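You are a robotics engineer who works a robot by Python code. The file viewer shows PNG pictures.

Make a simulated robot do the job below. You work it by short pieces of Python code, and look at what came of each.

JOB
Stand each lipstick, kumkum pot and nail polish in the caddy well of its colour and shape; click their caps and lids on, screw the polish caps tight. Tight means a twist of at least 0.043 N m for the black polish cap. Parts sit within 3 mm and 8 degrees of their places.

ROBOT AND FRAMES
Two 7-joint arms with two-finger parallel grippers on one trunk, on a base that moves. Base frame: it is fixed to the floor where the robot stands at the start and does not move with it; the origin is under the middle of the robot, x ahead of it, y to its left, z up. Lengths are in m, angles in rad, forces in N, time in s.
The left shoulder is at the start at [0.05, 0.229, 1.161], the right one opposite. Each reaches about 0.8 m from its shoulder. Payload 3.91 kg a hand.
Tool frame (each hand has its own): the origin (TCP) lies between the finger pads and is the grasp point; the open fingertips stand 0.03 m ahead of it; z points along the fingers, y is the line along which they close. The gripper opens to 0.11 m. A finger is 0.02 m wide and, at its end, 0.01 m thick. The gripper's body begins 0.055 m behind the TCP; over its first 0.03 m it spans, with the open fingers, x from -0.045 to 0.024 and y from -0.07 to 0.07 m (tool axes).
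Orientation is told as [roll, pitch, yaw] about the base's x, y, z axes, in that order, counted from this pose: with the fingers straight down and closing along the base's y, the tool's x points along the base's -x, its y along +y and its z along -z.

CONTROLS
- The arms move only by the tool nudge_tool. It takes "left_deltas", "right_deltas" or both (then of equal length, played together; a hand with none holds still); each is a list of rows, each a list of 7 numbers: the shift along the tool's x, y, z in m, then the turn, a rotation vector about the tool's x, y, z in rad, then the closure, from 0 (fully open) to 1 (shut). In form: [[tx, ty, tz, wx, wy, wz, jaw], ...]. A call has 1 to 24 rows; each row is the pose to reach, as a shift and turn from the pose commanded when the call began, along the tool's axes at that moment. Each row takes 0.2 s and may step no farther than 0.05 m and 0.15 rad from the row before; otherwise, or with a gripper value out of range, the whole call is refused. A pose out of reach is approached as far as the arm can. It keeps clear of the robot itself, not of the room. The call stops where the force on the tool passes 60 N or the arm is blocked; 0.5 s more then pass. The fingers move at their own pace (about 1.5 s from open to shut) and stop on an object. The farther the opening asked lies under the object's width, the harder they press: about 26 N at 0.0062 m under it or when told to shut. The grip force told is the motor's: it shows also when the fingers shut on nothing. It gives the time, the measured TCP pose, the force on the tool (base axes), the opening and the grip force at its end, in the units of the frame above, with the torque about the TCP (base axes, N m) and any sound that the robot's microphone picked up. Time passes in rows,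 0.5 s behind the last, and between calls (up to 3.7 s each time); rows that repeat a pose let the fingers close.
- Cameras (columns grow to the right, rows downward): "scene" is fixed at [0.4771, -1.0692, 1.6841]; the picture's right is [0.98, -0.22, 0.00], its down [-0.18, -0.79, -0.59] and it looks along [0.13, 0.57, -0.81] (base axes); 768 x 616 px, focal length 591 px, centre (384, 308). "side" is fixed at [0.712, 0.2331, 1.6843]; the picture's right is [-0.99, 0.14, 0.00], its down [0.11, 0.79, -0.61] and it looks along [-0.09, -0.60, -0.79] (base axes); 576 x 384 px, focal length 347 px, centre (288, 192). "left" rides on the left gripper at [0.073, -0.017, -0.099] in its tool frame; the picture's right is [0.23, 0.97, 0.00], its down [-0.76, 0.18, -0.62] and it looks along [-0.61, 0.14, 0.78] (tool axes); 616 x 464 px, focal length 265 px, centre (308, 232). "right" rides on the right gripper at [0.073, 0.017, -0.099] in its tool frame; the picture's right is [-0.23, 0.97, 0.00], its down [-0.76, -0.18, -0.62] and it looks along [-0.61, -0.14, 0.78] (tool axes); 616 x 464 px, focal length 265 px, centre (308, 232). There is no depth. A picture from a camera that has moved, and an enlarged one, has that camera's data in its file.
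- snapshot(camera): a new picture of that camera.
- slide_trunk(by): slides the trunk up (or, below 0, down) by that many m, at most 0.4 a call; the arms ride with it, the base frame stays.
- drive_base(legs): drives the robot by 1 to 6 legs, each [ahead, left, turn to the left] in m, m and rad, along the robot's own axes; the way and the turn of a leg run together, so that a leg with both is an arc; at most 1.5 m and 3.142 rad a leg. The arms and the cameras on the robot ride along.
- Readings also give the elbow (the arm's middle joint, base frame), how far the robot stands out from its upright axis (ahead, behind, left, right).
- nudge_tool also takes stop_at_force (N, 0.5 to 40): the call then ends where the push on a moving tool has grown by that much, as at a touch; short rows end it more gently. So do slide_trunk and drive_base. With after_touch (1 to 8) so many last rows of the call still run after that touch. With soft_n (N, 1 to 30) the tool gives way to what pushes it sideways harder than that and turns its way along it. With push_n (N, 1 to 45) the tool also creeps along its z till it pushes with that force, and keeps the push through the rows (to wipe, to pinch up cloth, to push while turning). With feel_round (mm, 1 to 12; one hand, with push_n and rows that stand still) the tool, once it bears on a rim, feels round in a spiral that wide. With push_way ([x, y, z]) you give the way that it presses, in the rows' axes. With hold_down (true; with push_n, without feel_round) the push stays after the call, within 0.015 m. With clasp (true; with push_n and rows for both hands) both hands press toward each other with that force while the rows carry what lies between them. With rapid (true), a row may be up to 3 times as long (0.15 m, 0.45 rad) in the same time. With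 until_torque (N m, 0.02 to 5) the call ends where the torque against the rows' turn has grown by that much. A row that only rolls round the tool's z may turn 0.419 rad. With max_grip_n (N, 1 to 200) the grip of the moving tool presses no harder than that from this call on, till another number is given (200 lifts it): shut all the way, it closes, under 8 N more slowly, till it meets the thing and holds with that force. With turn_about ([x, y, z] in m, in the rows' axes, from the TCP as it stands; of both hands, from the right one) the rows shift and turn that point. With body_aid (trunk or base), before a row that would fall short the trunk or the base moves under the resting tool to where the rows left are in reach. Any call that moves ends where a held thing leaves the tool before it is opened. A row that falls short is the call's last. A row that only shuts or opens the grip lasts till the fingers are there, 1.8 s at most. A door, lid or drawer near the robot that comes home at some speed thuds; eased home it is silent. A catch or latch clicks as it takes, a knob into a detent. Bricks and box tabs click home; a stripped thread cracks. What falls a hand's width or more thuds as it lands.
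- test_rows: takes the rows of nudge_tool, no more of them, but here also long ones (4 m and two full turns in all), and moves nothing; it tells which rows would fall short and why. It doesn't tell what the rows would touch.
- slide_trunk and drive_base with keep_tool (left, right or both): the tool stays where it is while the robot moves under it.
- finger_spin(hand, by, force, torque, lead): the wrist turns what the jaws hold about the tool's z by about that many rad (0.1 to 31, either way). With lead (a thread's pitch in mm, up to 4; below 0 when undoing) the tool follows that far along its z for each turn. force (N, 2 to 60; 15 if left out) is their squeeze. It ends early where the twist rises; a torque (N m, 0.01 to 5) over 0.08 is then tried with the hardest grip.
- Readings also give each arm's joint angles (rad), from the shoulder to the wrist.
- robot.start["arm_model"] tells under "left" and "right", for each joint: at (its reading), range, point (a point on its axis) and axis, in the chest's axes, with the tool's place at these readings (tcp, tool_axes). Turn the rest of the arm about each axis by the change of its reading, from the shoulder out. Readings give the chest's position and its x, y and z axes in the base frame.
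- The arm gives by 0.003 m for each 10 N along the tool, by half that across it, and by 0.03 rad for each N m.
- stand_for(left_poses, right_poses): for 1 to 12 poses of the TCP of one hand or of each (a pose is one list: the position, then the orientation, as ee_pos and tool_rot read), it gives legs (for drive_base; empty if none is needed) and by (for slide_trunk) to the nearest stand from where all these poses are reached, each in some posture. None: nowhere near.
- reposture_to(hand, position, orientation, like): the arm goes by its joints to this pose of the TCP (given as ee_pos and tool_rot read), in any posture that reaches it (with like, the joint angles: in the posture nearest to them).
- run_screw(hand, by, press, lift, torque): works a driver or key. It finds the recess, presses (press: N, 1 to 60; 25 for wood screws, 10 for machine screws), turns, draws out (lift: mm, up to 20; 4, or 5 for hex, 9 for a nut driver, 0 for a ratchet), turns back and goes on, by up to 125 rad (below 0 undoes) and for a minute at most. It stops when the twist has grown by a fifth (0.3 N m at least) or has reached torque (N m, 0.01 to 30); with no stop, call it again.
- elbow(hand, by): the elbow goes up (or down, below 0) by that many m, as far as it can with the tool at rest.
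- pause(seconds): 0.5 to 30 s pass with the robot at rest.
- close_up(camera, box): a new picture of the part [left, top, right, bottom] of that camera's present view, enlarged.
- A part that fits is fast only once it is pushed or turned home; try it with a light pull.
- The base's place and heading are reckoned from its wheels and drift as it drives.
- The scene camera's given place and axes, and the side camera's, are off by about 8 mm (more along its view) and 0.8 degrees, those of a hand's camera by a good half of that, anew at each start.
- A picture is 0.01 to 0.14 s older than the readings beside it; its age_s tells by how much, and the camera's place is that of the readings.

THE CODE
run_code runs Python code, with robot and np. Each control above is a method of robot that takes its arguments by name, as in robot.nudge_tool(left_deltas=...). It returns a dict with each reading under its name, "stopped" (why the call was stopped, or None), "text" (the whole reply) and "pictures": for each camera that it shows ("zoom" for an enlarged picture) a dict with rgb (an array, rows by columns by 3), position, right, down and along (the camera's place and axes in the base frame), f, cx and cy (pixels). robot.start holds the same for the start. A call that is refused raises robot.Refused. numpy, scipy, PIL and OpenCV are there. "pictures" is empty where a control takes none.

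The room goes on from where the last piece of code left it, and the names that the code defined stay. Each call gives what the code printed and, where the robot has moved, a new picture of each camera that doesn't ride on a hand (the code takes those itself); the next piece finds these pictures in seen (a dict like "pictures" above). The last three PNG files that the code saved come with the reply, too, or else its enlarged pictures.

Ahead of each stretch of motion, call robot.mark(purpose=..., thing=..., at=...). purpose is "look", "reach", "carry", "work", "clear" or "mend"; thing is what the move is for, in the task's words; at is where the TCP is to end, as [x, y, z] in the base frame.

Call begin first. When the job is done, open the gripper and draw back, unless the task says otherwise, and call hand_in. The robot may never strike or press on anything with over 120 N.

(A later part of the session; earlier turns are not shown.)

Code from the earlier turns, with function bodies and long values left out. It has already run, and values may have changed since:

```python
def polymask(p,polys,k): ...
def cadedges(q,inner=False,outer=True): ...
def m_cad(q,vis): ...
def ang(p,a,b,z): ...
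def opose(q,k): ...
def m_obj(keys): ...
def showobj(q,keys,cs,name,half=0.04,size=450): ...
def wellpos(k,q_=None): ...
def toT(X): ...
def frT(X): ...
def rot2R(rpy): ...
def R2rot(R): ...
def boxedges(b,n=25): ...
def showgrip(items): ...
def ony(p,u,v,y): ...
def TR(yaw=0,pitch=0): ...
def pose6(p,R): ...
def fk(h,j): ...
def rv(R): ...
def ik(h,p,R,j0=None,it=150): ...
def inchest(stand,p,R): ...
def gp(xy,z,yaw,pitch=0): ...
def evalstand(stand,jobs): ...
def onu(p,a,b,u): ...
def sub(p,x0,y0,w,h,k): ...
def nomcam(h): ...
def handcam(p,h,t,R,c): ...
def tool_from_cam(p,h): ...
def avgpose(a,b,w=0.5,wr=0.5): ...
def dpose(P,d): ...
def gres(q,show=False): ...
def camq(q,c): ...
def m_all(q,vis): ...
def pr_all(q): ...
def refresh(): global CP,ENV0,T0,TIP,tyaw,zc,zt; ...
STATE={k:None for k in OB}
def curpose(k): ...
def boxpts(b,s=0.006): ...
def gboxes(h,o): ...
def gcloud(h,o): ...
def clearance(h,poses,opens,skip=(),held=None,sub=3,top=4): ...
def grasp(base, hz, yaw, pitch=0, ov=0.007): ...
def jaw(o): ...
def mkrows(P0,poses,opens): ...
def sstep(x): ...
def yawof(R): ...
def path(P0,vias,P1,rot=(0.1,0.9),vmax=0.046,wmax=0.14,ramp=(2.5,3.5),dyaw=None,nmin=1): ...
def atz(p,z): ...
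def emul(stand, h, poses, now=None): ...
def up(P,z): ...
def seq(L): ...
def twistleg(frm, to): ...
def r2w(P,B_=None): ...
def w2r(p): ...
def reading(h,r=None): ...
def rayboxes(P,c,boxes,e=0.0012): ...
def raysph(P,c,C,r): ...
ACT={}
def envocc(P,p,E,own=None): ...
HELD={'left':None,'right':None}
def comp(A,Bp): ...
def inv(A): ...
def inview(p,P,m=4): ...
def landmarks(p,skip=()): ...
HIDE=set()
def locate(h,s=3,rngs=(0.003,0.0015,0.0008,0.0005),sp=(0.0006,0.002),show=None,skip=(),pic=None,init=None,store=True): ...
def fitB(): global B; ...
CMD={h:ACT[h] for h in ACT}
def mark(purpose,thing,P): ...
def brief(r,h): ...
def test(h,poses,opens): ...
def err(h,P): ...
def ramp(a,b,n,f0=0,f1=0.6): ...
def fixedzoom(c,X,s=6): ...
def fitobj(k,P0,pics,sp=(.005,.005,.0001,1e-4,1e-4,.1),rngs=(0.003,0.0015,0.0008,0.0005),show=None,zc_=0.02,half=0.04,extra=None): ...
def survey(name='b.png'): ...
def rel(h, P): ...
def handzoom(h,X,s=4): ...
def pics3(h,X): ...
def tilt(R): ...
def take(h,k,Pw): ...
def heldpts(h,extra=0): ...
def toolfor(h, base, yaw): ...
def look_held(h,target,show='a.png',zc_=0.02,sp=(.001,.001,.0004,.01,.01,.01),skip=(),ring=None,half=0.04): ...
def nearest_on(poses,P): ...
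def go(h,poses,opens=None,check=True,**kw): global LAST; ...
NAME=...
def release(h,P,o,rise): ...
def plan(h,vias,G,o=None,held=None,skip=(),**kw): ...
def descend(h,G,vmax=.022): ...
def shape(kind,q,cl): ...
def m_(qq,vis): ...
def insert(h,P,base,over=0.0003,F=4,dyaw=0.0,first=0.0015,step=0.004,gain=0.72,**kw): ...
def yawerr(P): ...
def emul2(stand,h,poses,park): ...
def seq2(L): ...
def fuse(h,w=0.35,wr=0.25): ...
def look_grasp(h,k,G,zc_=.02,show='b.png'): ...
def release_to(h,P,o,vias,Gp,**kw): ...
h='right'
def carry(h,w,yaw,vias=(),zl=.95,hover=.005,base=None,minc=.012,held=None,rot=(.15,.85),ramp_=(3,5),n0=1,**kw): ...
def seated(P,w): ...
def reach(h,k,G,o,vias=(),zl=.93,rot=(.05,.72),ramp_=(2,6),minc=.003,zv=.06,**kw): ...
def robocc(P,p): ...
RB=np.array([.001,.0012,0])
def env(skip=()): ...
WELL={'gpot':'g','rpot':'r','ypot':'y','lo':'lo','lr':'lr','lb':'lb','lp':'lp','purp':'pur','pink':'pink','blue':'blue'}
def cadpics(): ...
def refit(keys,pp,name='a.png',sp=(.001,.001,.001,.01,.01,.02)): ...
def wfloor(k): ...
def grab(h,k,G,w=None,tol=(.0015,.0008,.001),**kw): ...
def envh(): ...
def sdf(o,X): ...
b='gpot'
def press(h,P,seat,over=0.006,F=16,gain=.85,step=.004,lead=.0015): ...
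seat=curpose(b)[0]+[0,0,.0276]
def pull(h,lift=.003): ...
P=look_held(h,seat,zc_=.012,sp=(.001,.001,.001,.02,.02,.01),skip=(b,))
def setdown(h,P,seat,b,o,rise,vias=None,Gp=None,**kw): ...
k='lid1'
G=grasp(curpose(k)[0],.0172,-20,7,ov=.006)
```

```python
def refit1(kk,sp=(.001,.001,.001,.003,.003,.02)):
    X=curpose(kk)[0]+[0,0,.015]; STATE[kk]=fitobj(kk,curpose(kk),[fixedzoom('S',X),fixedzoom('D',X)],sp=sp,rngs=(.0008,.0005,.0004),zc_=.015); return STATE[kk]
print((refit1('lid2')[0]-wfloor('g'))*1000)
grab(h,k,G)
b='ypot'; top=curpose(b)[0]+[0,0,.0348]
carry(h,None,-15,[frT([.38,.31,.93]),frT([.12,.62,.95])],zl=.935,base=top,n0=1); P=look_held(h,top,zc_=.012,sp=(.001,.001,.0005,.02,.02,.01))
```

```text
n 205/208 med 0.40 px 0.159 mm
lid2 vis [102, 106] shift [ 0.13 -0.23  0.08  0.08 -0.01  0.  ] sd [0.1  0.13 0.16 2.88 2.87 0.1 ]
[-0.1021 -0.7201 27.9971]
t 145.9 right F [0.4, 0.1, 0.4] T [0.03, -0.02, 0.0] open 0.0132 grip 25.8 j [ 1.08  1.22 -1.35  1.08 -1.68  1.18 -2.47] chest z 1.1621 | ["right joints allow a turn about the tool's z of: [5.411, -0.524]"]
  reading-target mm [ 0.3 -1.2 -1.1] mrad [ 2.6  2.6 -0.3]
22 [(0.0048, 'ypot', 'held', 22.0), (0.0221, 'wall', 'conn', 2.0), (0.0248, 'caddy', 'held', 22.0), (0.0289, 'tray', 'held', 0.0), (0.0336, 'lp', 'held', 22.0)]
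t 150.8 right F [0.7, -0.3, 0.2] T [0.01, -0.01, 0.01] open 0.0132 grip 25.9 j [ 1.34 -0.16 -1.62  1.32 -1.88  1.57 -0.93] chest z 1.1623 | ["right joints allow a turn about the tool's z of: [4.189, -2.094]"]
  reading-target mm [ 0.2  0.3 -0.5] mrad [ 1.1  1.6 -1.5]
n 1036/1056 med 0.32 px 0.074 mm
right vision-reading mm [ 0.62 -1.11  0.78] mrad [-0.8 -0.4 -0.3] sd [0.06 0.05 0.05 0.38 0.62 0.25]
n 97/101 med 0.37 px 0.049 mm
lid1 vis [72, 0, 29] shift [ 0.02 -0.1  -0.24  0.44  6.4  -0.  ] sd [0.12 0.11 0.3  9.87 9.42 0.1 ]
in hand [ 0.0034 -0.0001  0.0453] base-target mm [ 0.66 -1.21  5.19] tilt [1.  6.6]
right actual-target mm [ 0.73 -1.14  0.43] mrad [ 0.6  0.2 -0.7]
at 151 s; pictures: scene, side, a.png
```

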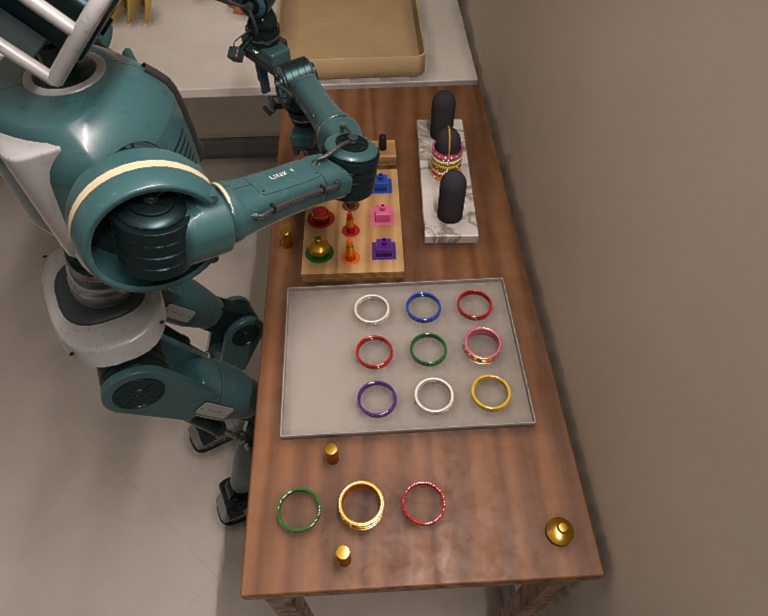

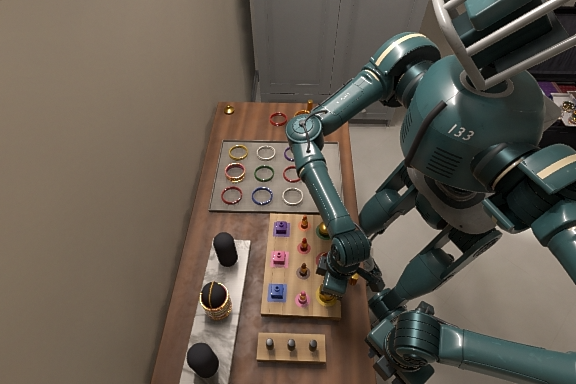

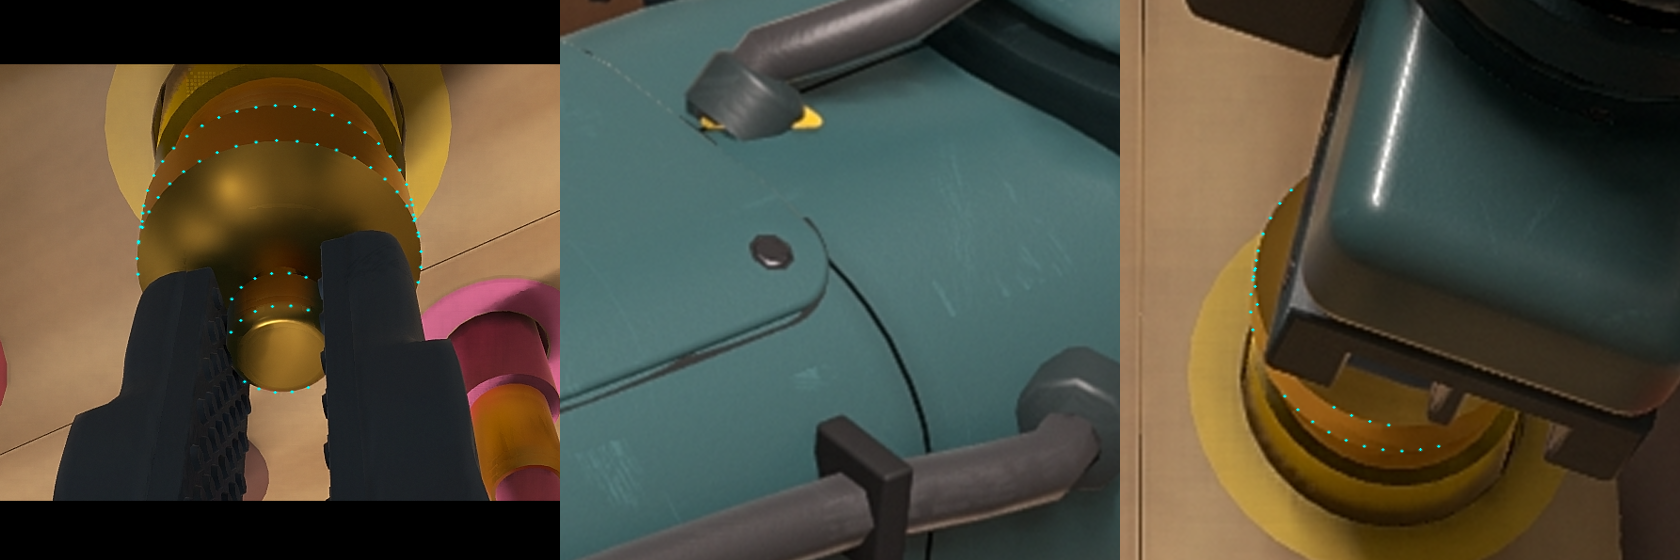

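```python
seat=curpose(b)[0]+[0,0,.028]
r=press(h,P,seat,over=.0062); P=look_held(h,seat,zc_=.012,sp=(.001,.001,.001,.02,.02,.01),skip=(b,),show='b.png')
if 'snap' in r['text']:
    pull(h); P=look_held(h,seat,zc_=.012,sp=(.001,.001,.001,.02,.02,.01),skip=(b,))
```

```text
t 152.7 right F [0.2, -2.2, 13.2] T [-0.11, -0.02, 0.03] open 0.0132 grip 26.0 j [ 1.32 -0.17 -1.64  1.3  -1.9   1.55 -0.94] chest z 1.1635 | ["right joints allow a turn about the tool's z of: [4.363, -2.094]", 'heard: snap']
  reading-target mm [ 0.  -1.8  6.4] mrad [-0.2 -1.1  0.5]
n 934/945 med 0.35 px 0.076 mm
right vision-reading mm [ 0.06  0.31 -0.05] mrad [ 0.9 -0.7 -0.3] sd [0.05 0.05 0.04 0.37 0.65 0.26]
n 81/83 med 0.31 px 0.071 mm
lid1 vis [61, 0, 22] shift [ 0.1  -0.06 -0.24  3.01  2.07 -0.  ] sd [ 0.15  0.13  0.36 11.3   9.82  0.1 ]
in hand [ 0.0033 -0.0001  0.0456] base-target mm [-0.16  0.04 -0.29] tilt [4. 6.]
right actual-target mm [ 0.3  -0.94  6.37] mrad [ 0.5 -2.5  0. ]
t 153.4 right F [-0.6, -0.4, -0.2] T [0.02, -0.03, 0.02] open 0.0132 grip 26.4 j [ 1.33 -0.16 -1.64  1.31 -1.89  1.56 -0.94] chest z 1.1626 | ["right joints allow a turn about the tool's z of: [4.363, -2.094]"]
  reading-target mm [ 0.2 -1.9 -0.5] mrad [0.6 2.9 0.3]
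n 944/964 med 0.35 px 0.083 mm
right vision-reading mm [-0.1   0.1  -0.22] mrad [ 0.2 -1.3 -0.9] sd [0.06 0.05 0.05 0.38 0.64 0.26]
n 81/85 med 0.29 px 0.064 mm
lid1 vis [63, 0, 22] shift [ 0.06  0.01 -0.02  1.95  1.32 -0.  ] sd [ 0.15  0.14  0.37 11.69  9.45  0.1 ]
in hand [ 0.0033 -0.0001  0.0456] base-target mm [-0.23 -0.16  2.29] tilt [ 6.4 10.8]
right actual-target mm [ 0.35 -1.19 -0.4 ] mrad [1.  1.  0.2]
at 153 s; pictures: scene, side, b.png, a.png
```

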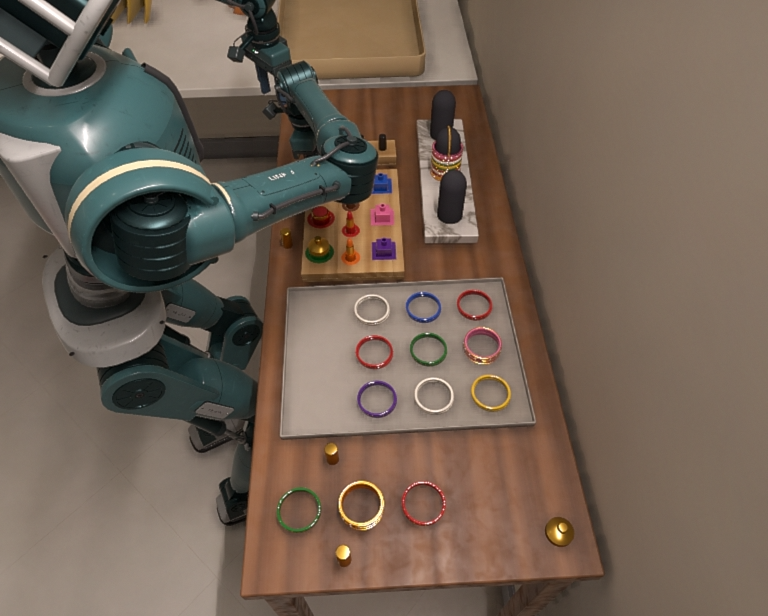

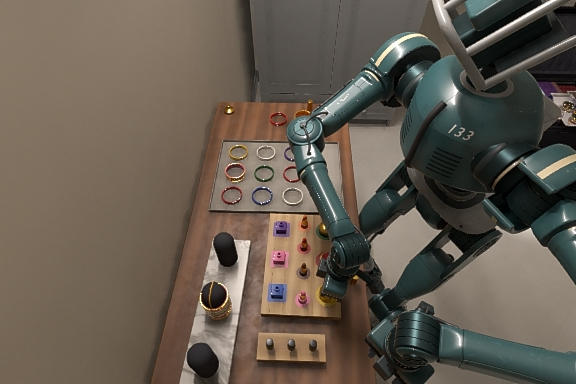

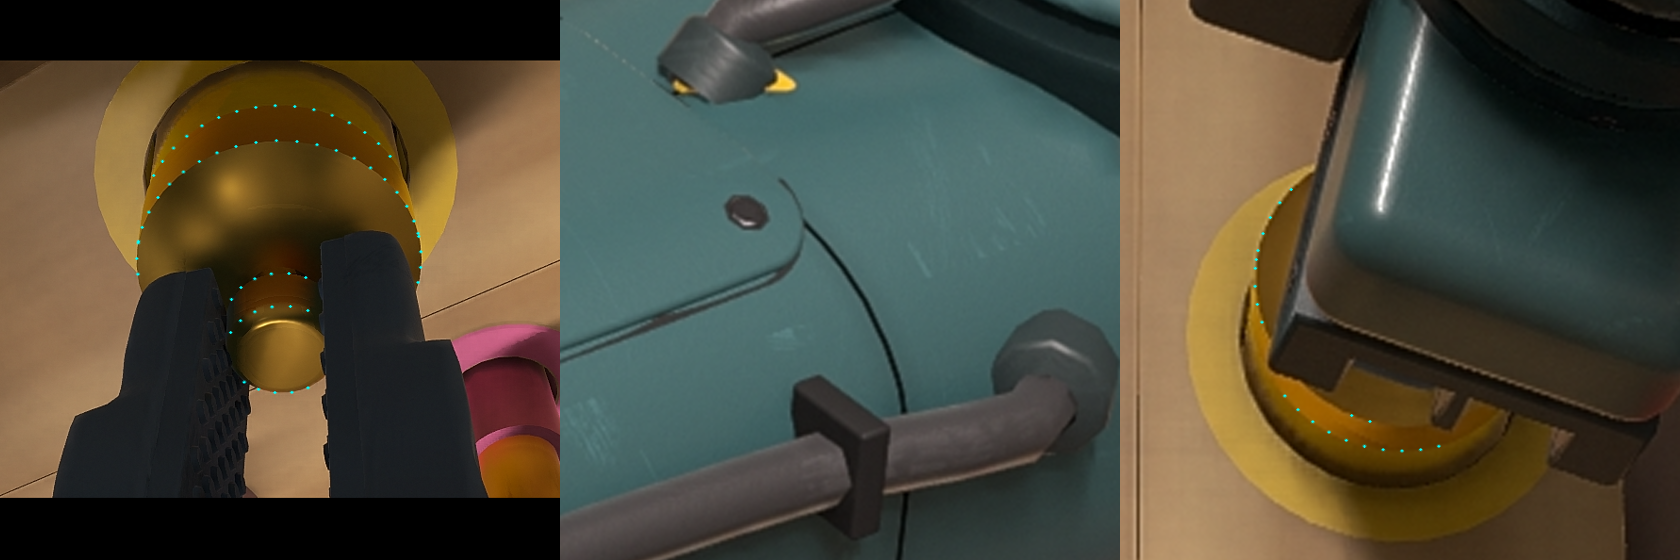

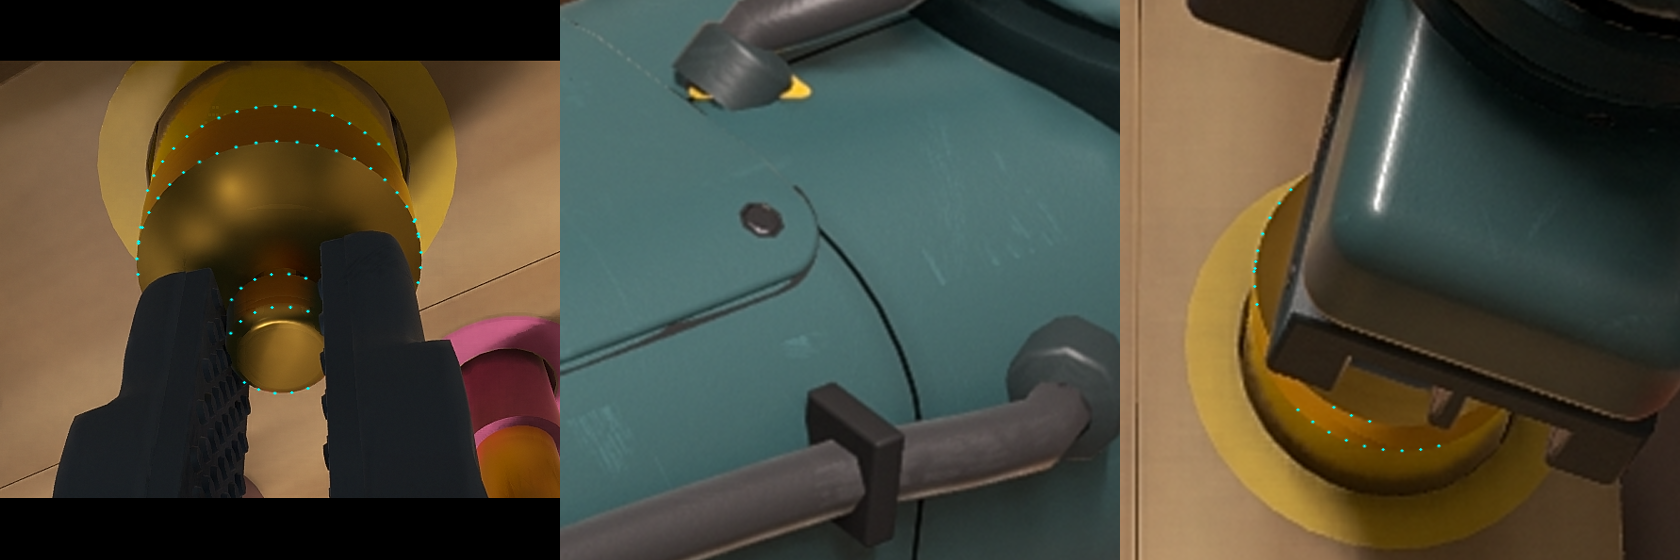

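```python
setdown(h,P,seat,b,.032,.045)
k='lid3'; G=grasp(curpose(k)[0],.0172,-25,7,ov=.006)
reach(h,k,(G[0]-RB*[.3,.6,0]+[0,0,.0003],G[1]),None,[frT([.14,.68,.945]),frT([.41,.17,.91])],zl=.89,zv=.035,ramp_=(2,5),minc=.002); Pn=look_grasp(h,k,G,.015)
print((refit1('lid1')[0]-wfloor('y'))*1000)
```

```text
t 155.4 right F [0.5, -0.5, 0.0] T [-0.01, 0.01, -0.01] open 0.0314 grip 0.0 j [ 1.4  -0.16 -1.58  1.35 -1.83  1.62 -0.92] chest z 1.1628 | ["right joints allow a turn about the tool's z of: [4.189, -2.094]"]
  reading-target mm [ 0.8 -0.1 -1. ] mrad [2.4 2.1 0.6]
23 [(0.0046, 'lid3', 'tip1', 23.0), (0.0174, 'table', 'tip1', 23.0), (0.0262, 'wall', 'conn', 23.0), (0.0352, 'lid1', 'tip-1', 0.0), (0.044, 'lp', 'tip1', 0.0)]
t 160.4 right F [0.5, -0.3, -0.2] T [0.01, 0.02, -0.01] open 0.0314 grip 0.0 j [ 1.12  1.25 -1.51  0.73 -1.43  1.11 -2.8 ] chest z 1.1631 | ["right joints allow a turn about the tool's z of: [5.76, -0.175]"]
  reading-target mm [ 0.1 -0.2 -2. ] mrad [ 1.8 -0.6  2.1]
n 91/91 med 0.36 px 0.061 mm
right vision-reading mm [0.08 1.22 0.08] mrad [0.5 0.3 0. ] sd [0.14 0.15 0.28 1.89 1.89 2.  ]
right actual-target mm [-0.1   0.24 -0.87] mrad [ 1.9 -1.1  2. ]
n 158/160 med 0.40 px 0.090 mm
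lid3 vis [89, 0, 71] shift [ 0.01 -0.03 -0.02 -0.01 -0.07  0.  ] sd [0.07 0.08 0.09 0.99 0.99 0.1 ]
n 198/207 med 0.24 px 0.087 mm
lid1 vis [103, 104] shift [ 0.1  -0.11  0.03  0.1  -0.12  0.  ] sd [0.09 0.12 0.14 2.86 2.86 0.1 ]
[ 0.0644 -0.2765 28.0453]
at 160 s; pictures: scene, side, b.png
```

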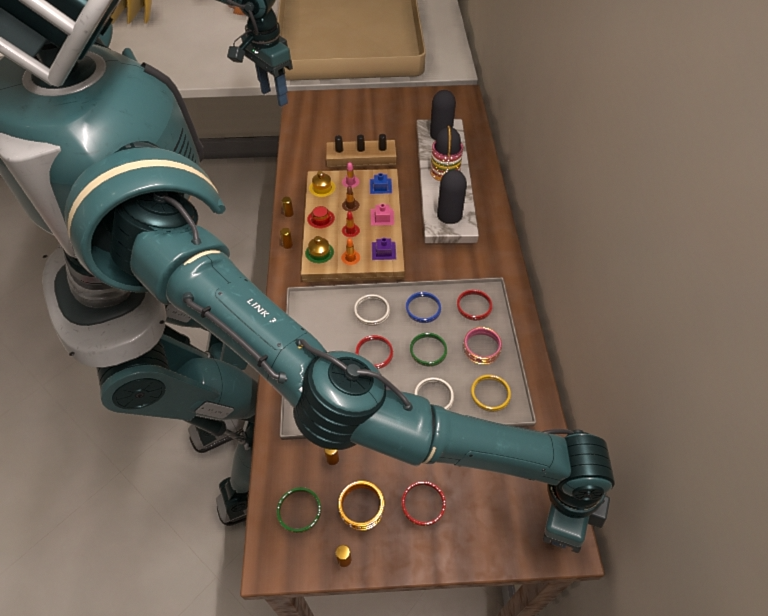

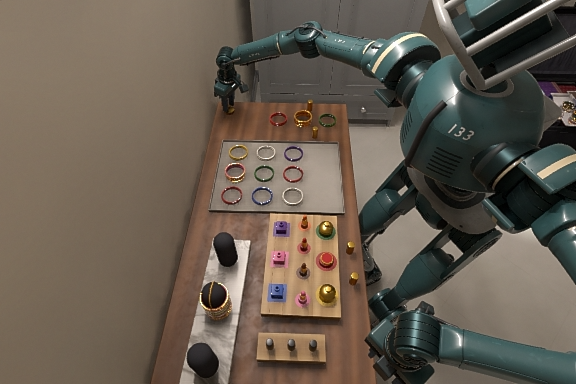

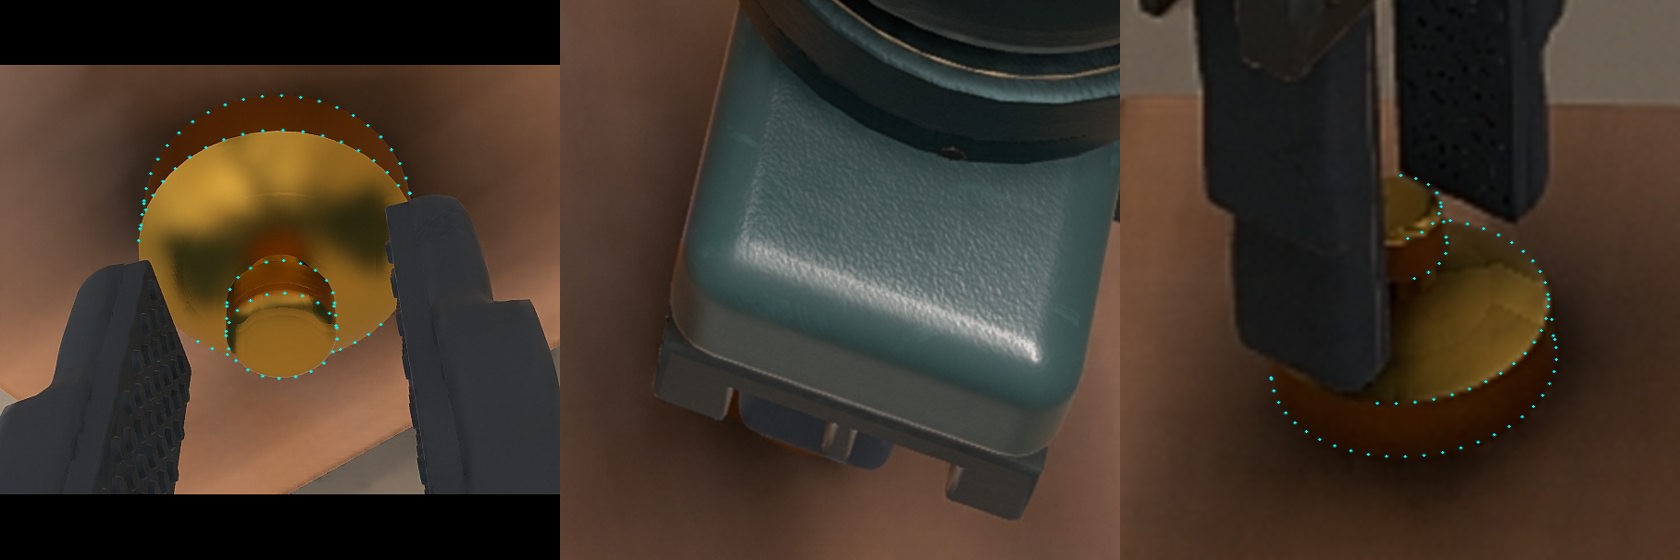

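```python
grab(h,k,G)
b='rpot'; top=curpose(b)[0]+[0,0,.0348]
carry(h,None,-20,[frT([.39,.21,.93]),frT([.135,.60,.95])],zl=.94,base=top+[-.0004,.0008,0],n0=1); P=look_held(h,top,zc_=.012,sp=(.001,.001,.0005,.02,.02,.01))
```

```text
t 161.2 right F [0.7, 0.1, 0.6] T [-0.04, 0.01, -0.01] open 0.0137 grip 25.9 j [ 1.12  1.25 -1.51  0.73 -1.43  1.11 -2.8 ] chest z 1.1626 | ["right joints allow a turn about the tool's z of: [5.76, -0.175]"]
  reading-target mm [ 0.1 -0.1 -1.9] mrad [ 1.8 -0.6  2.1]
23 [(0.0048, 'rpot', 'held', 23.0), (0.0248, 'caddy', 'held', 23.0), (0.0262, 'wall', 'conn', 2.0), (0.0381, 'lo', 'held', 16.0), (0.0396, 'lr', 'held', 18.7)]
t 166.1 right F [-0.9, 0.0, -0.4] T [-0.01, -0.04, -0.02] open 0.0137 grip 26.4 j [ 1.32  0.12 -1.64  1.76 -1.91  1.62 -0.69] chest z 1.1626 | ["right joints allow a turn about the tool's z of: [3.84, -2.269]"]
  reading-target mm [ 0.4 -0.4 -0.2] mrad [-0.3  4.1  4.6]
n 906/922 med 0.34 px 0.070 mm
right vision-reading mm [-0.51 -0.14 -0.65] mrad [ 0.5 -0.2 -0.7] sd [0.05 0.04 0.05 0.48 0.57 0.24]
n 104/105 med 0.32 px 0.062 mm
lid3 vis [69, 0, 36] shift [-0.02  0.   -0.36 10.19  2.49 -0.  ] sd [0.12 0.12 0.29 9.8  8.71 0.1 ]
in hand [0.0027 0.0001 0.0447] base-target mm [-0.74  0.5   3.97] tilt [10.1  5.4]
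right actual-target mm [-0.17 -0.43 -0.67] mrad [-0.   2.9  3.7]
at 166 s; pictures: scene, side, a.png
```

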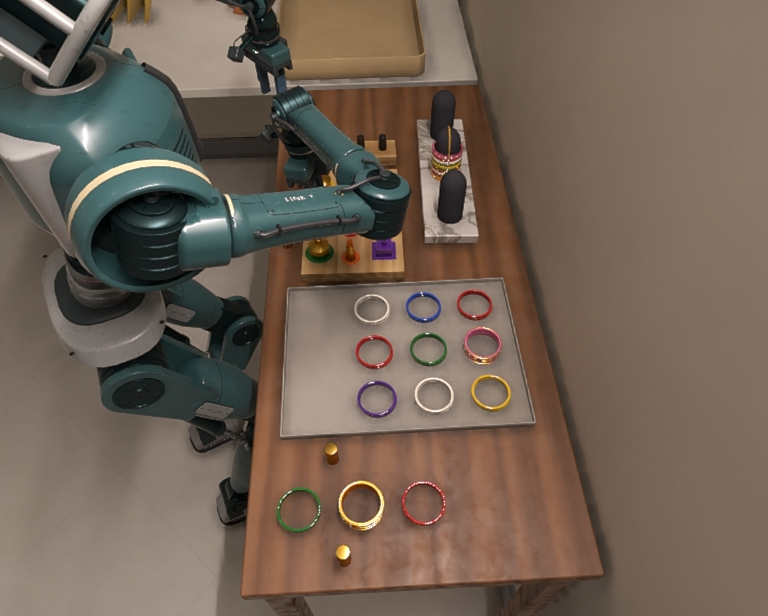

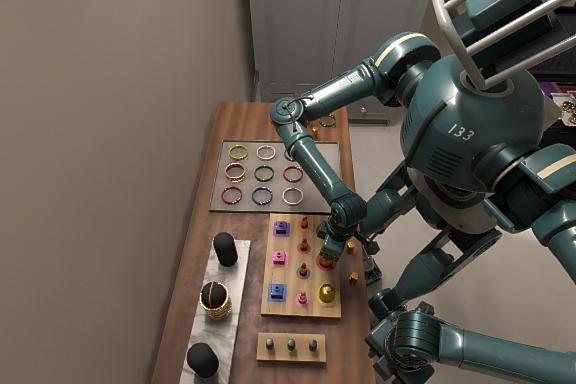

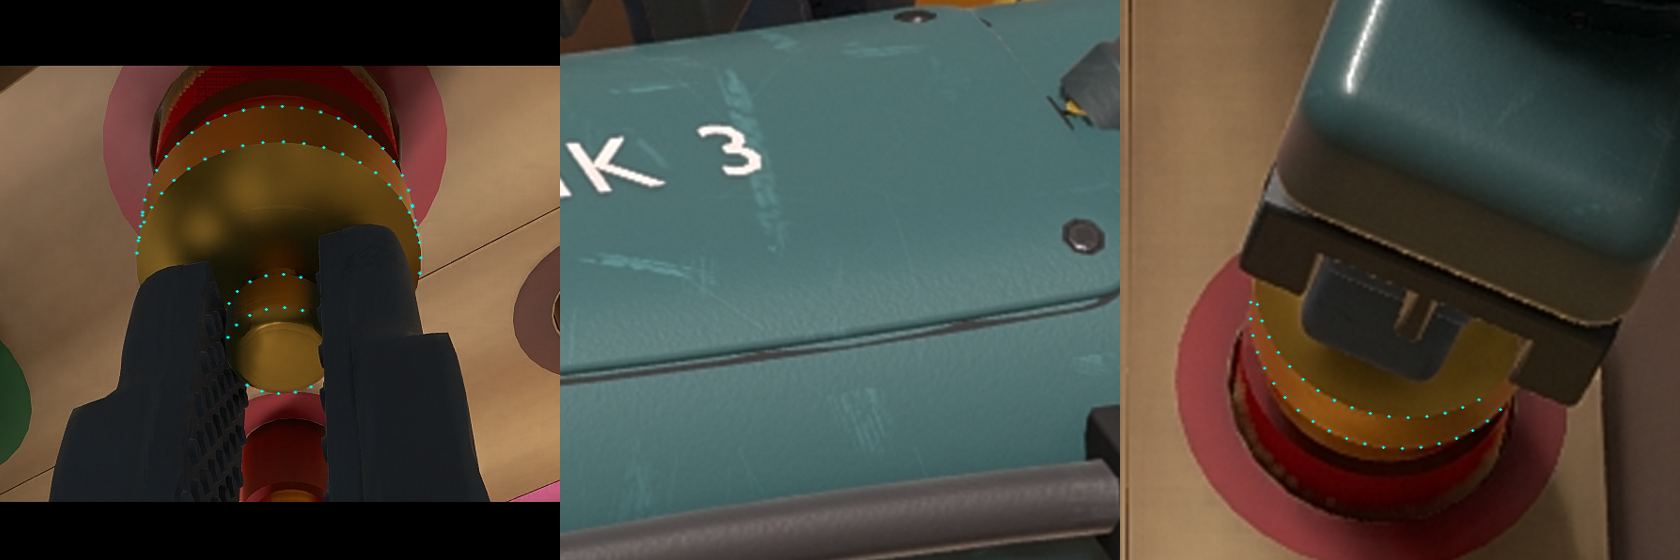

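```python
seat=curpose(b)[0]+[0,0,.028]
r=press(h,P,seat,over=.0062,lead=.001); P=look_held(h,seat,zc_=.012,sp=(.001,.001,.001,.02,.02,.01),skip=(b,),show='b.png')
if 'snap' in r['text']:
    pull(h); P=look_held(h,seat,zc_=.012,sp=(.001,.001,.001,.02,.02,.01),skip=(b,))
```

```text
t 168.1 right F [0.2, -1.0, 13.0] T [-0.12, -0.03, 0.0] open 0.0137 grip 26.0 j [ 1.31  0.12 -1.66  1.74 -1.93  1.6  -0.7 ] chest z 1.1628 | ["right joints allow a turn about the tool's z of: [4.014, -2.269]", 'heard: snap']
  reading-target mm [0.7 0.2 4.7] mrad [-1.9 -0.7  1.7]
n 813/843 med 0.33 px 0.067 mm
right vision-reading mm [-0.47 -0.22 -0.4 ] mrad [1.1 0.3 0.3] sd [0.04 0.05 0.05 0.58 0.57 0.28]
n 90/92 med 0.28 px 0.055 mm
lid3 vis [58, 0, 34] shift [ 0.06 -0.11 -0.18  2.    3.64  0.  ] sd [ 0.14  0.14  0.34 11.08 10.14  0.1 ]
in hand [0.0027 0.     0.0449] base-target mm [ 0.25 -0.05 -0.31] tilt [11.7  6.3]
right actual-target mm [ 0.06 -0.45  5.19] mrad [-0.5  0.2  3.1]
t 168.8 right F [0.2, -0.2, 0.0] T [-0.01, 0.01, 0.01] open 0.0137 grip 26.4 j [ 1.31  0.12 -1.65  1.75 -1.92  1.6  -0.7 ] chest z 1.1625 | ["right joints allow a turn about the tool's z of: [3.84, -2.269]"]
  reading-target mm [-0.6 -0.9 -1.4] mrad [1.4 3.1 2.9]
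n 815/843 med 0.33 px 0.068 mm
right vision-reading mm [ 0.34 -0.2   0.08] mrad [ 0.5 -1.  -1.2] sd [0.04 0.05 0.05 0.57 0.57 0.27]
n 86/87 med 0.29 px 0.053 mm
lid3 vis [58, 0, 29] shift [ 0.02 -0.03 -0.06  0.2   1.58  0.  ] sd [ 0.14  0.15  0.34 11.74  9.48  0.1 ]
in hand [ 0.0027 -0.      0.0449] base-target mm [ 0.07 -0.55  2.31] tilt [13.6 10.9]
right actual-target mm [ 0.01 -1.   -0.32] mrad [1.2 3.2 3.2]
at 169 s; pictures: scene, side, b.png, a.png
```

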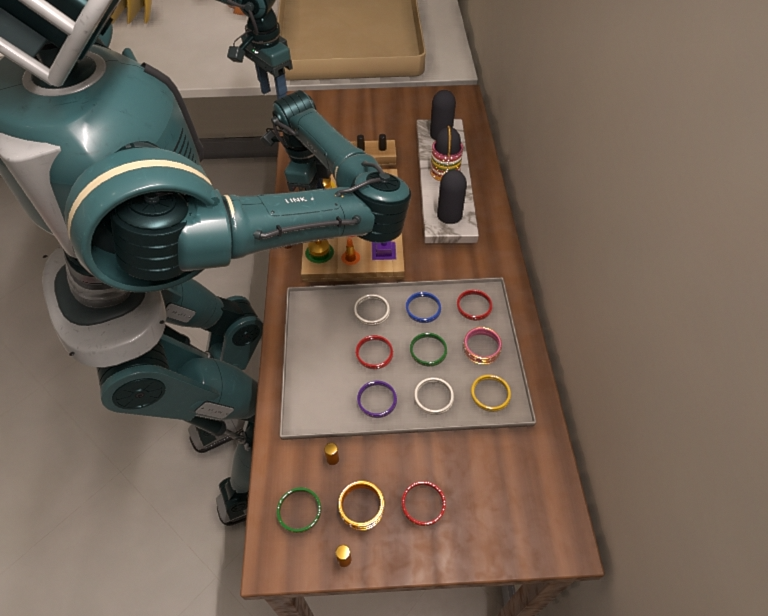

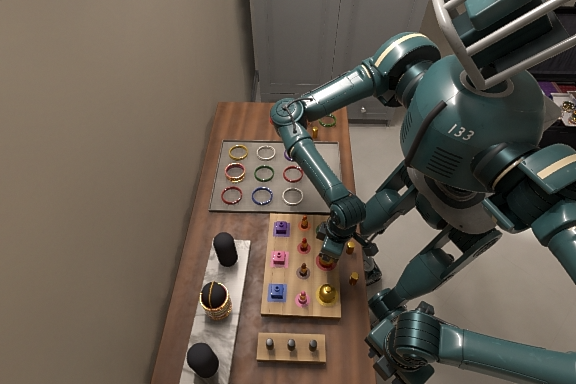

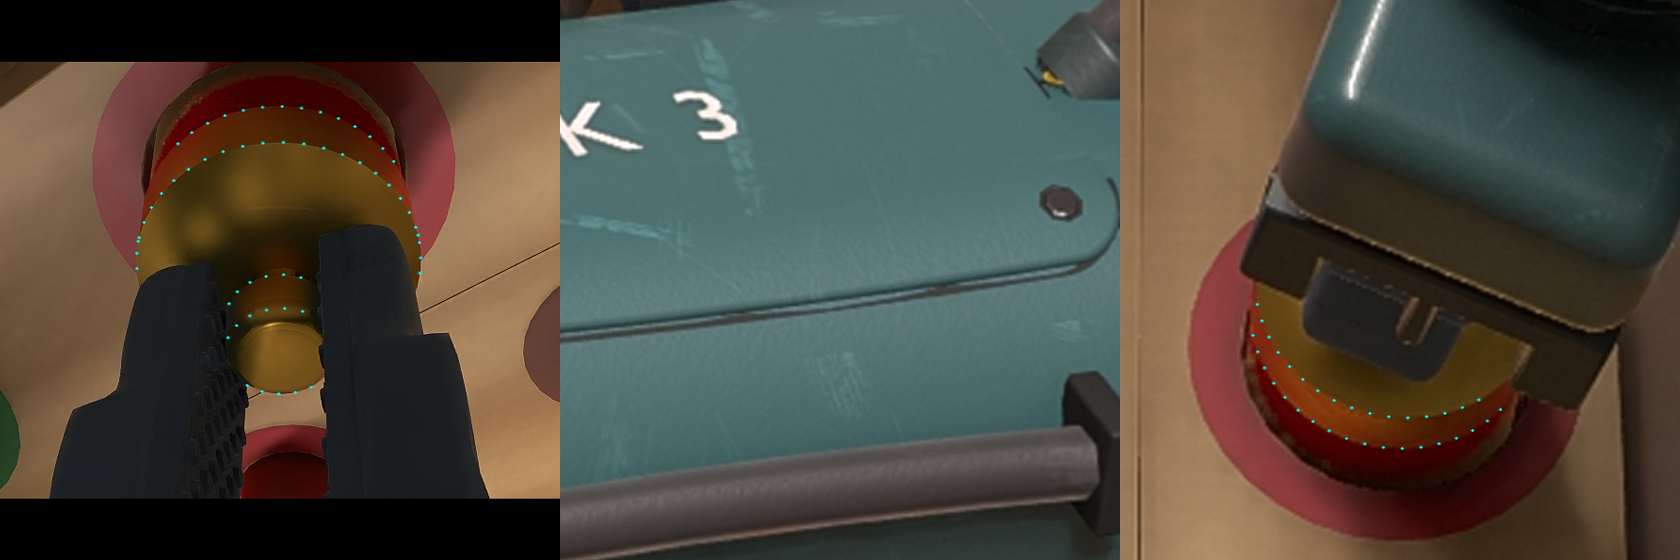

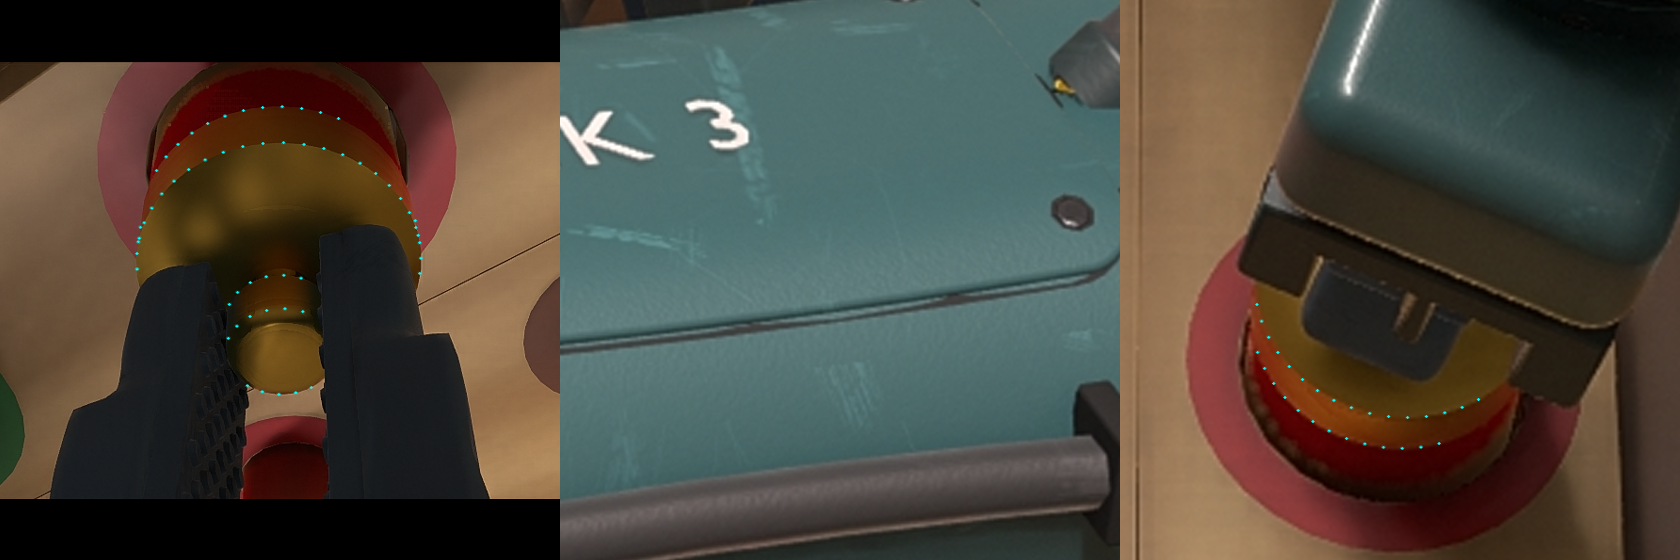

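```python
setdown(h,P,seat,b,.036,.045)
k='capD'; G=grasp(curpose(k)[0],.013,-62)
reach(h,k,(G[0]-RB*[.8,.5,0],G[1]),None,[frT([.135,.60,.945]),frT([.25,.35,.935]),frT([.20,.13,.915])],zl=.905,zv=.05,ramp_=(2,5)); Pn=look_grasp(h,k,G,.02)
print((refit1('lid3')[0]-wfloor('r'))*1000)
```

```text
t 171.1 right F [0.5, 0.0, 0.1] T [0.01, -0.03, 0.0] open 0.0357 grip 0.1 j [ 1.38  0.12 -1.58  1.78 -1.84  1.67 -0.68] chest z 1.1626 | ["right joints allow a turn about the tool's z of: [3.84, -2.269]"]
  reading-target mm [ 1.9 -1.2 -1.1] mrad [-0.3  4.1  2.6]
21 [(0.0069, 'capD', 'tip1', 21.0), (0.013, 'table', 'tip1', 21.0), (0.0146, 'goldb', 'fing1', 21.0), (0.0351, 'lid3', 'tip-1', 0.0), (0.0418, 'lb', 'tip1', 0.0)]
t 175.6 right F [0.4, -1.3, 0.3] T [0.06, -0.01, 0.02] open 0.0357 grip 0.1 j [ 1.34  2.2  -2.01  1.89 -1.64  0.94 -1.93] chest z 1.1626 | ["right joints allow a turn about the tool's z of: [4.887, -1.047]"]
  reading-target mm [ 0.7 -0.7 -1. ] mrad [-1.1  1.   3.7]
n 77/77 med 0.45 px 0.067 mm
right vision-reading mm [ 0.89  0.43 -0.66] mrad [ 0.1 -0.7 -0. ] sd [0.06 0.22 0.32 1.88 1.77 2.  ]
right actual-target mm [ 0.61 -0.8  -0.52] mrad [-2.2  1.6  3.7]
n 145/145 med 0.32 px 0.070 mm
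capD vis [77, 0, 68] shift [-0.01  0.01  0.01 -0.02  0.07 -0.  ] sd [0.05 0.11 0.1  0.98 0.96 0.1 ]
n 203/206 med 0.32 px 0.125 mm
lid3 vis [102, 104] shift [-0.04 -0.06 -0.01 -0.14 -0.1   0.  ] sd [0.1  0.12 0.15 2.87 2.86 0.1 ]
[ 0.0054 -0.285  28.0018]
at 176 s; pictures: scene, side, b.png
```

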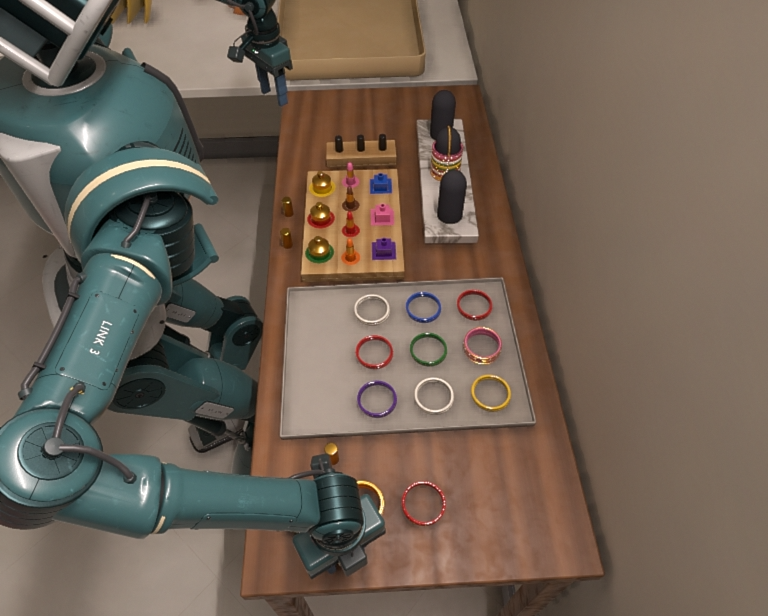

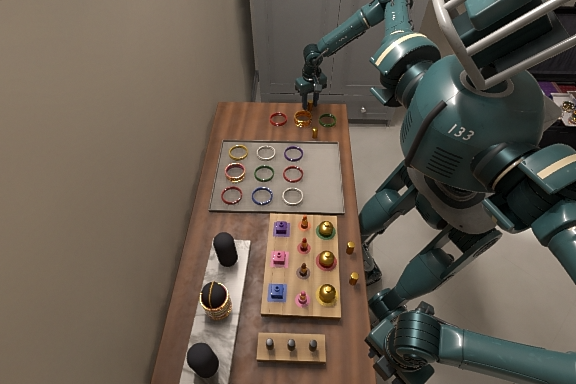

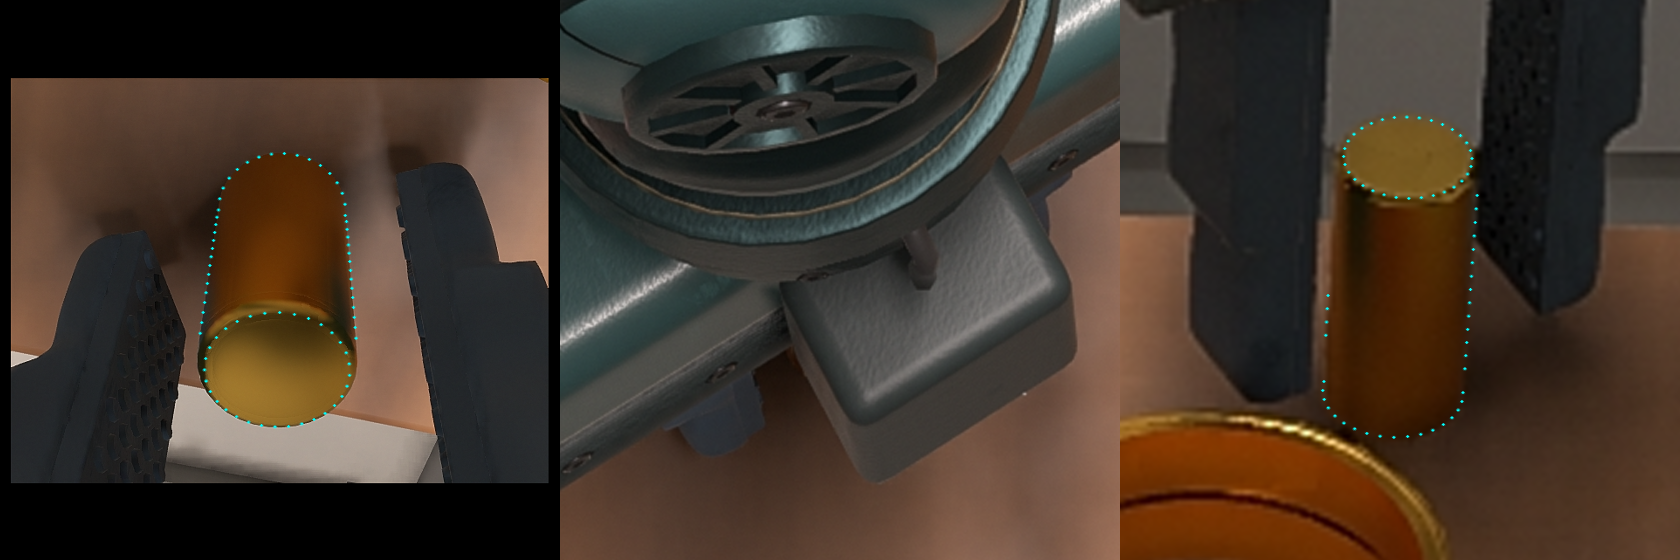

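```python
grab(h,k,G)
b='lr'; top=curpose(b)[0]+[0,0,.069]
carry(h,None,-45,[frT([.215,.15,.93]),frT([.255,.36,.945]),frT([.19,.60,.96])],zl=.955,base=top+[0,.0004,0],n0=1); P=look_held(h,top,zc_=.015,sp=(.001,.001,.0007,.02,.02,.01))
```

```text
t 176.4 right F [0.4, -0.4, -0.1] T [-0.02, -0.01, 0.0] open 0.0191 grip 25.5 j [ 1.34  2.2  -2.01  1.89 -1.64  0.94 -1.93] chest z 1.1626 | ["right joints allow a turn about the tool's z of: [4.887, -1.047]"]
  reading-target mm [ 0.8 -0.6 -0.9] mrad [-1.1  1.   3.7]
21 [(0.006, 'lr', 'held', 21.0), (0.0194, 'goldb', 'fing1', 0.0), (0.0454, 'lo', 'tip-1', 21.0), (0.0471, 'lb', 'tip1', 21.0), (0.051, 'greenb', 'tip-1', 0.0)]
t 181.1 right F [0.5, 0.0, -0.1] T [-0.01, -0.03, 0.01] open 0.0191 grip 25.8 j [ 1.33  0.36 -1.5   1.8  -1.79  1.6  -0.48] chest z 1.1617 | ["right joints allow a turn about the tool's z of: [3.665, -2.443]"]
  reading-target mm [-0.9  1.2 -1.3] mrad [ 1.3 -0.3 -4.1]
n 757/776 med 0.36 px 0.077 mm
right vision-reading mm [ 0.19 -0.63  0.27] mrad [ 0.1 -1.8  0.6] sd [0.08 0.08 0.07 0.85 0.78 0.26]
n 91/100 med 0.54 px 0.122 mm
capD vis [53, 14, 33] shift [ 0.21  0.09 -0.47  4.84  0.2   0.  ] sd [0.08 0.22 0.36 5.88 5.26 0.1 ]
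in hand [0.001  0.0003 0.04  ] base-target mm [-0.21  1.12  4.27] tilt [ 7.2 -1.6]
right actual-target mm [-0.49  0.47 -0.26] mrad [ 2.4 -1.8 -1.6]
at 181 s; pictures: scene, side, a.png
```

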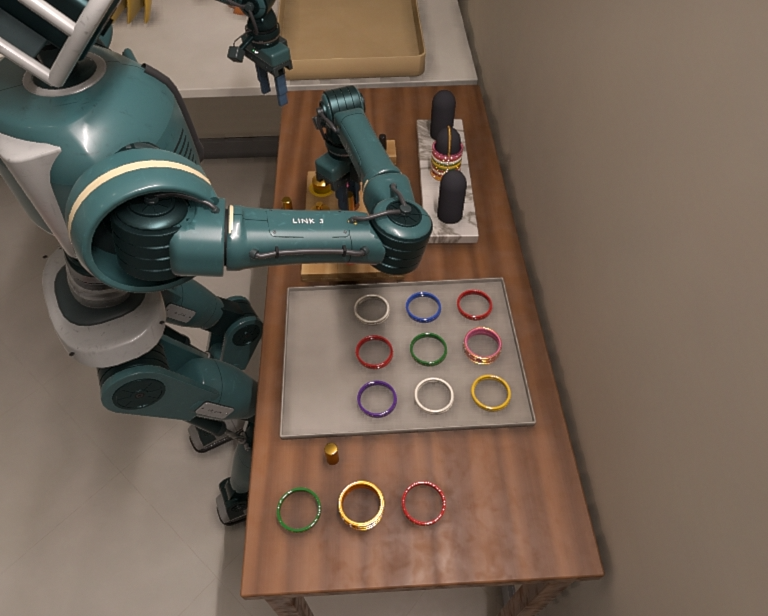

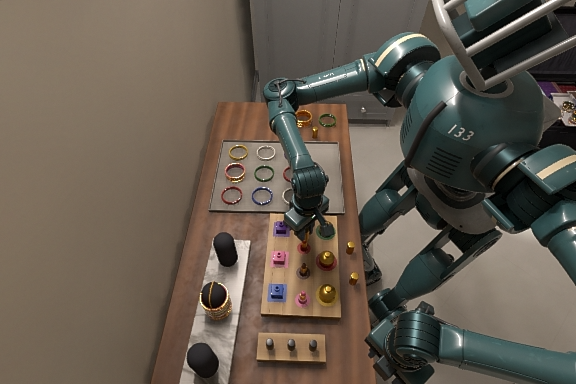

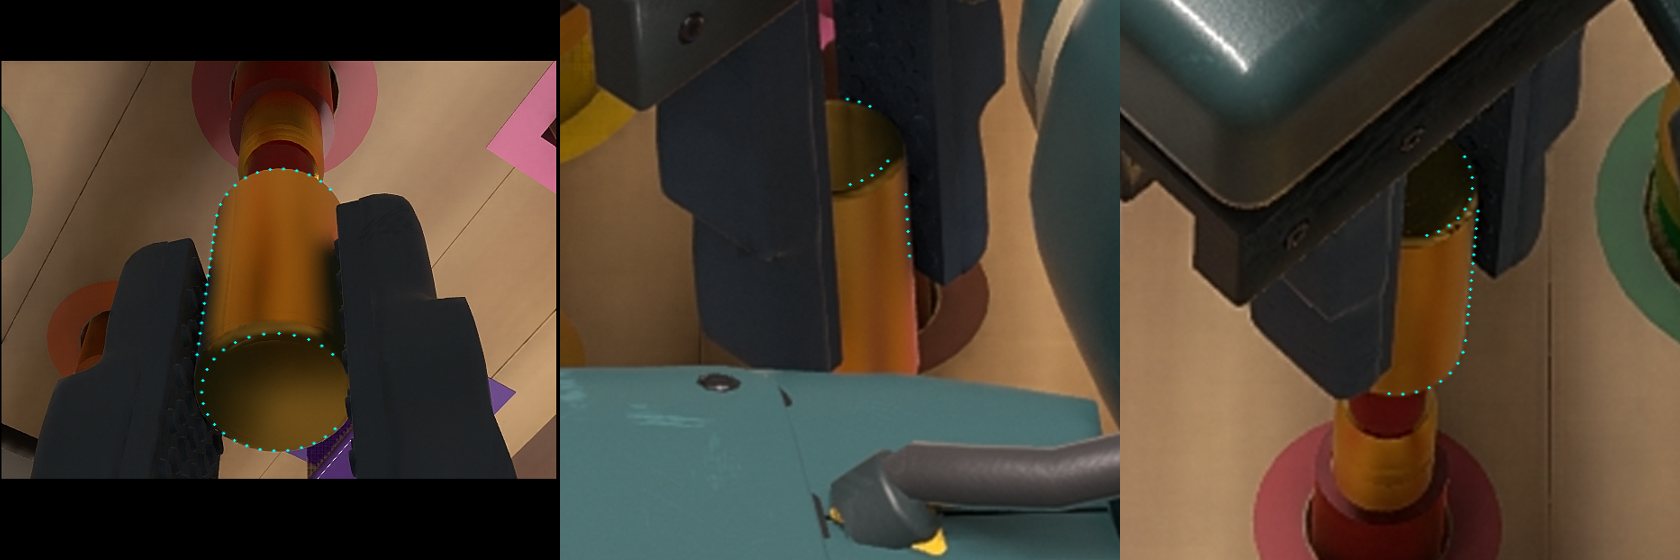

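```python
seat=curpose(b)[0]+[0,0,.032]
r=insert(h,P,seat+[0,0,.001],over=0,F=3,gain=.8,step=.005); P=look_held(h,seat,zc_=.015,sp=(.001,.001,.0007,.02,.02,.01),skip=(b,))
```

```text
t 183.3 right F [-0.1, 0.7, 1.3] T [0.02, -0.02, 0.01] open 0.0191 grip 26.3 j [ 1.27  0.36 -1.55  1.76 -1.86  1.54 -0.5 ] chest z 1.1617 | ["right joints allow a turn about the tool's z of: [3.665, -2.443]"]
  reading-target mm [ 0.2 -0.6  0.1] mrad [ 2.9  0.9 -4.1]
n 603/609 med 0.45 px 0.075 mm
right vision-reading mm [-0.53  0.37  0.87] mrad [ 0.5 -0.9  0.3] sd [0.05 0.05 0.05 0.83 0.69 0.26]
n 37/43 med 0.53 px 0.091 mm
capD vis [28, 2, 13] shift [-0.    0.06  0.3  -4.99  0.43 -0.  ] sd [ 0.39  0.47  0.37 13.44 15.73  0.1 ]
in hand [0.001  0.0002 0.0397] base-target mm [-0.   -0.6   2.31] tilt [3.7 0. ]
right actual-target mm [-0.4  -0.37  0.74] mrad [ 3.9 -0.6 -1.8]
at 183 s; pictures: scene, side, a.png
```

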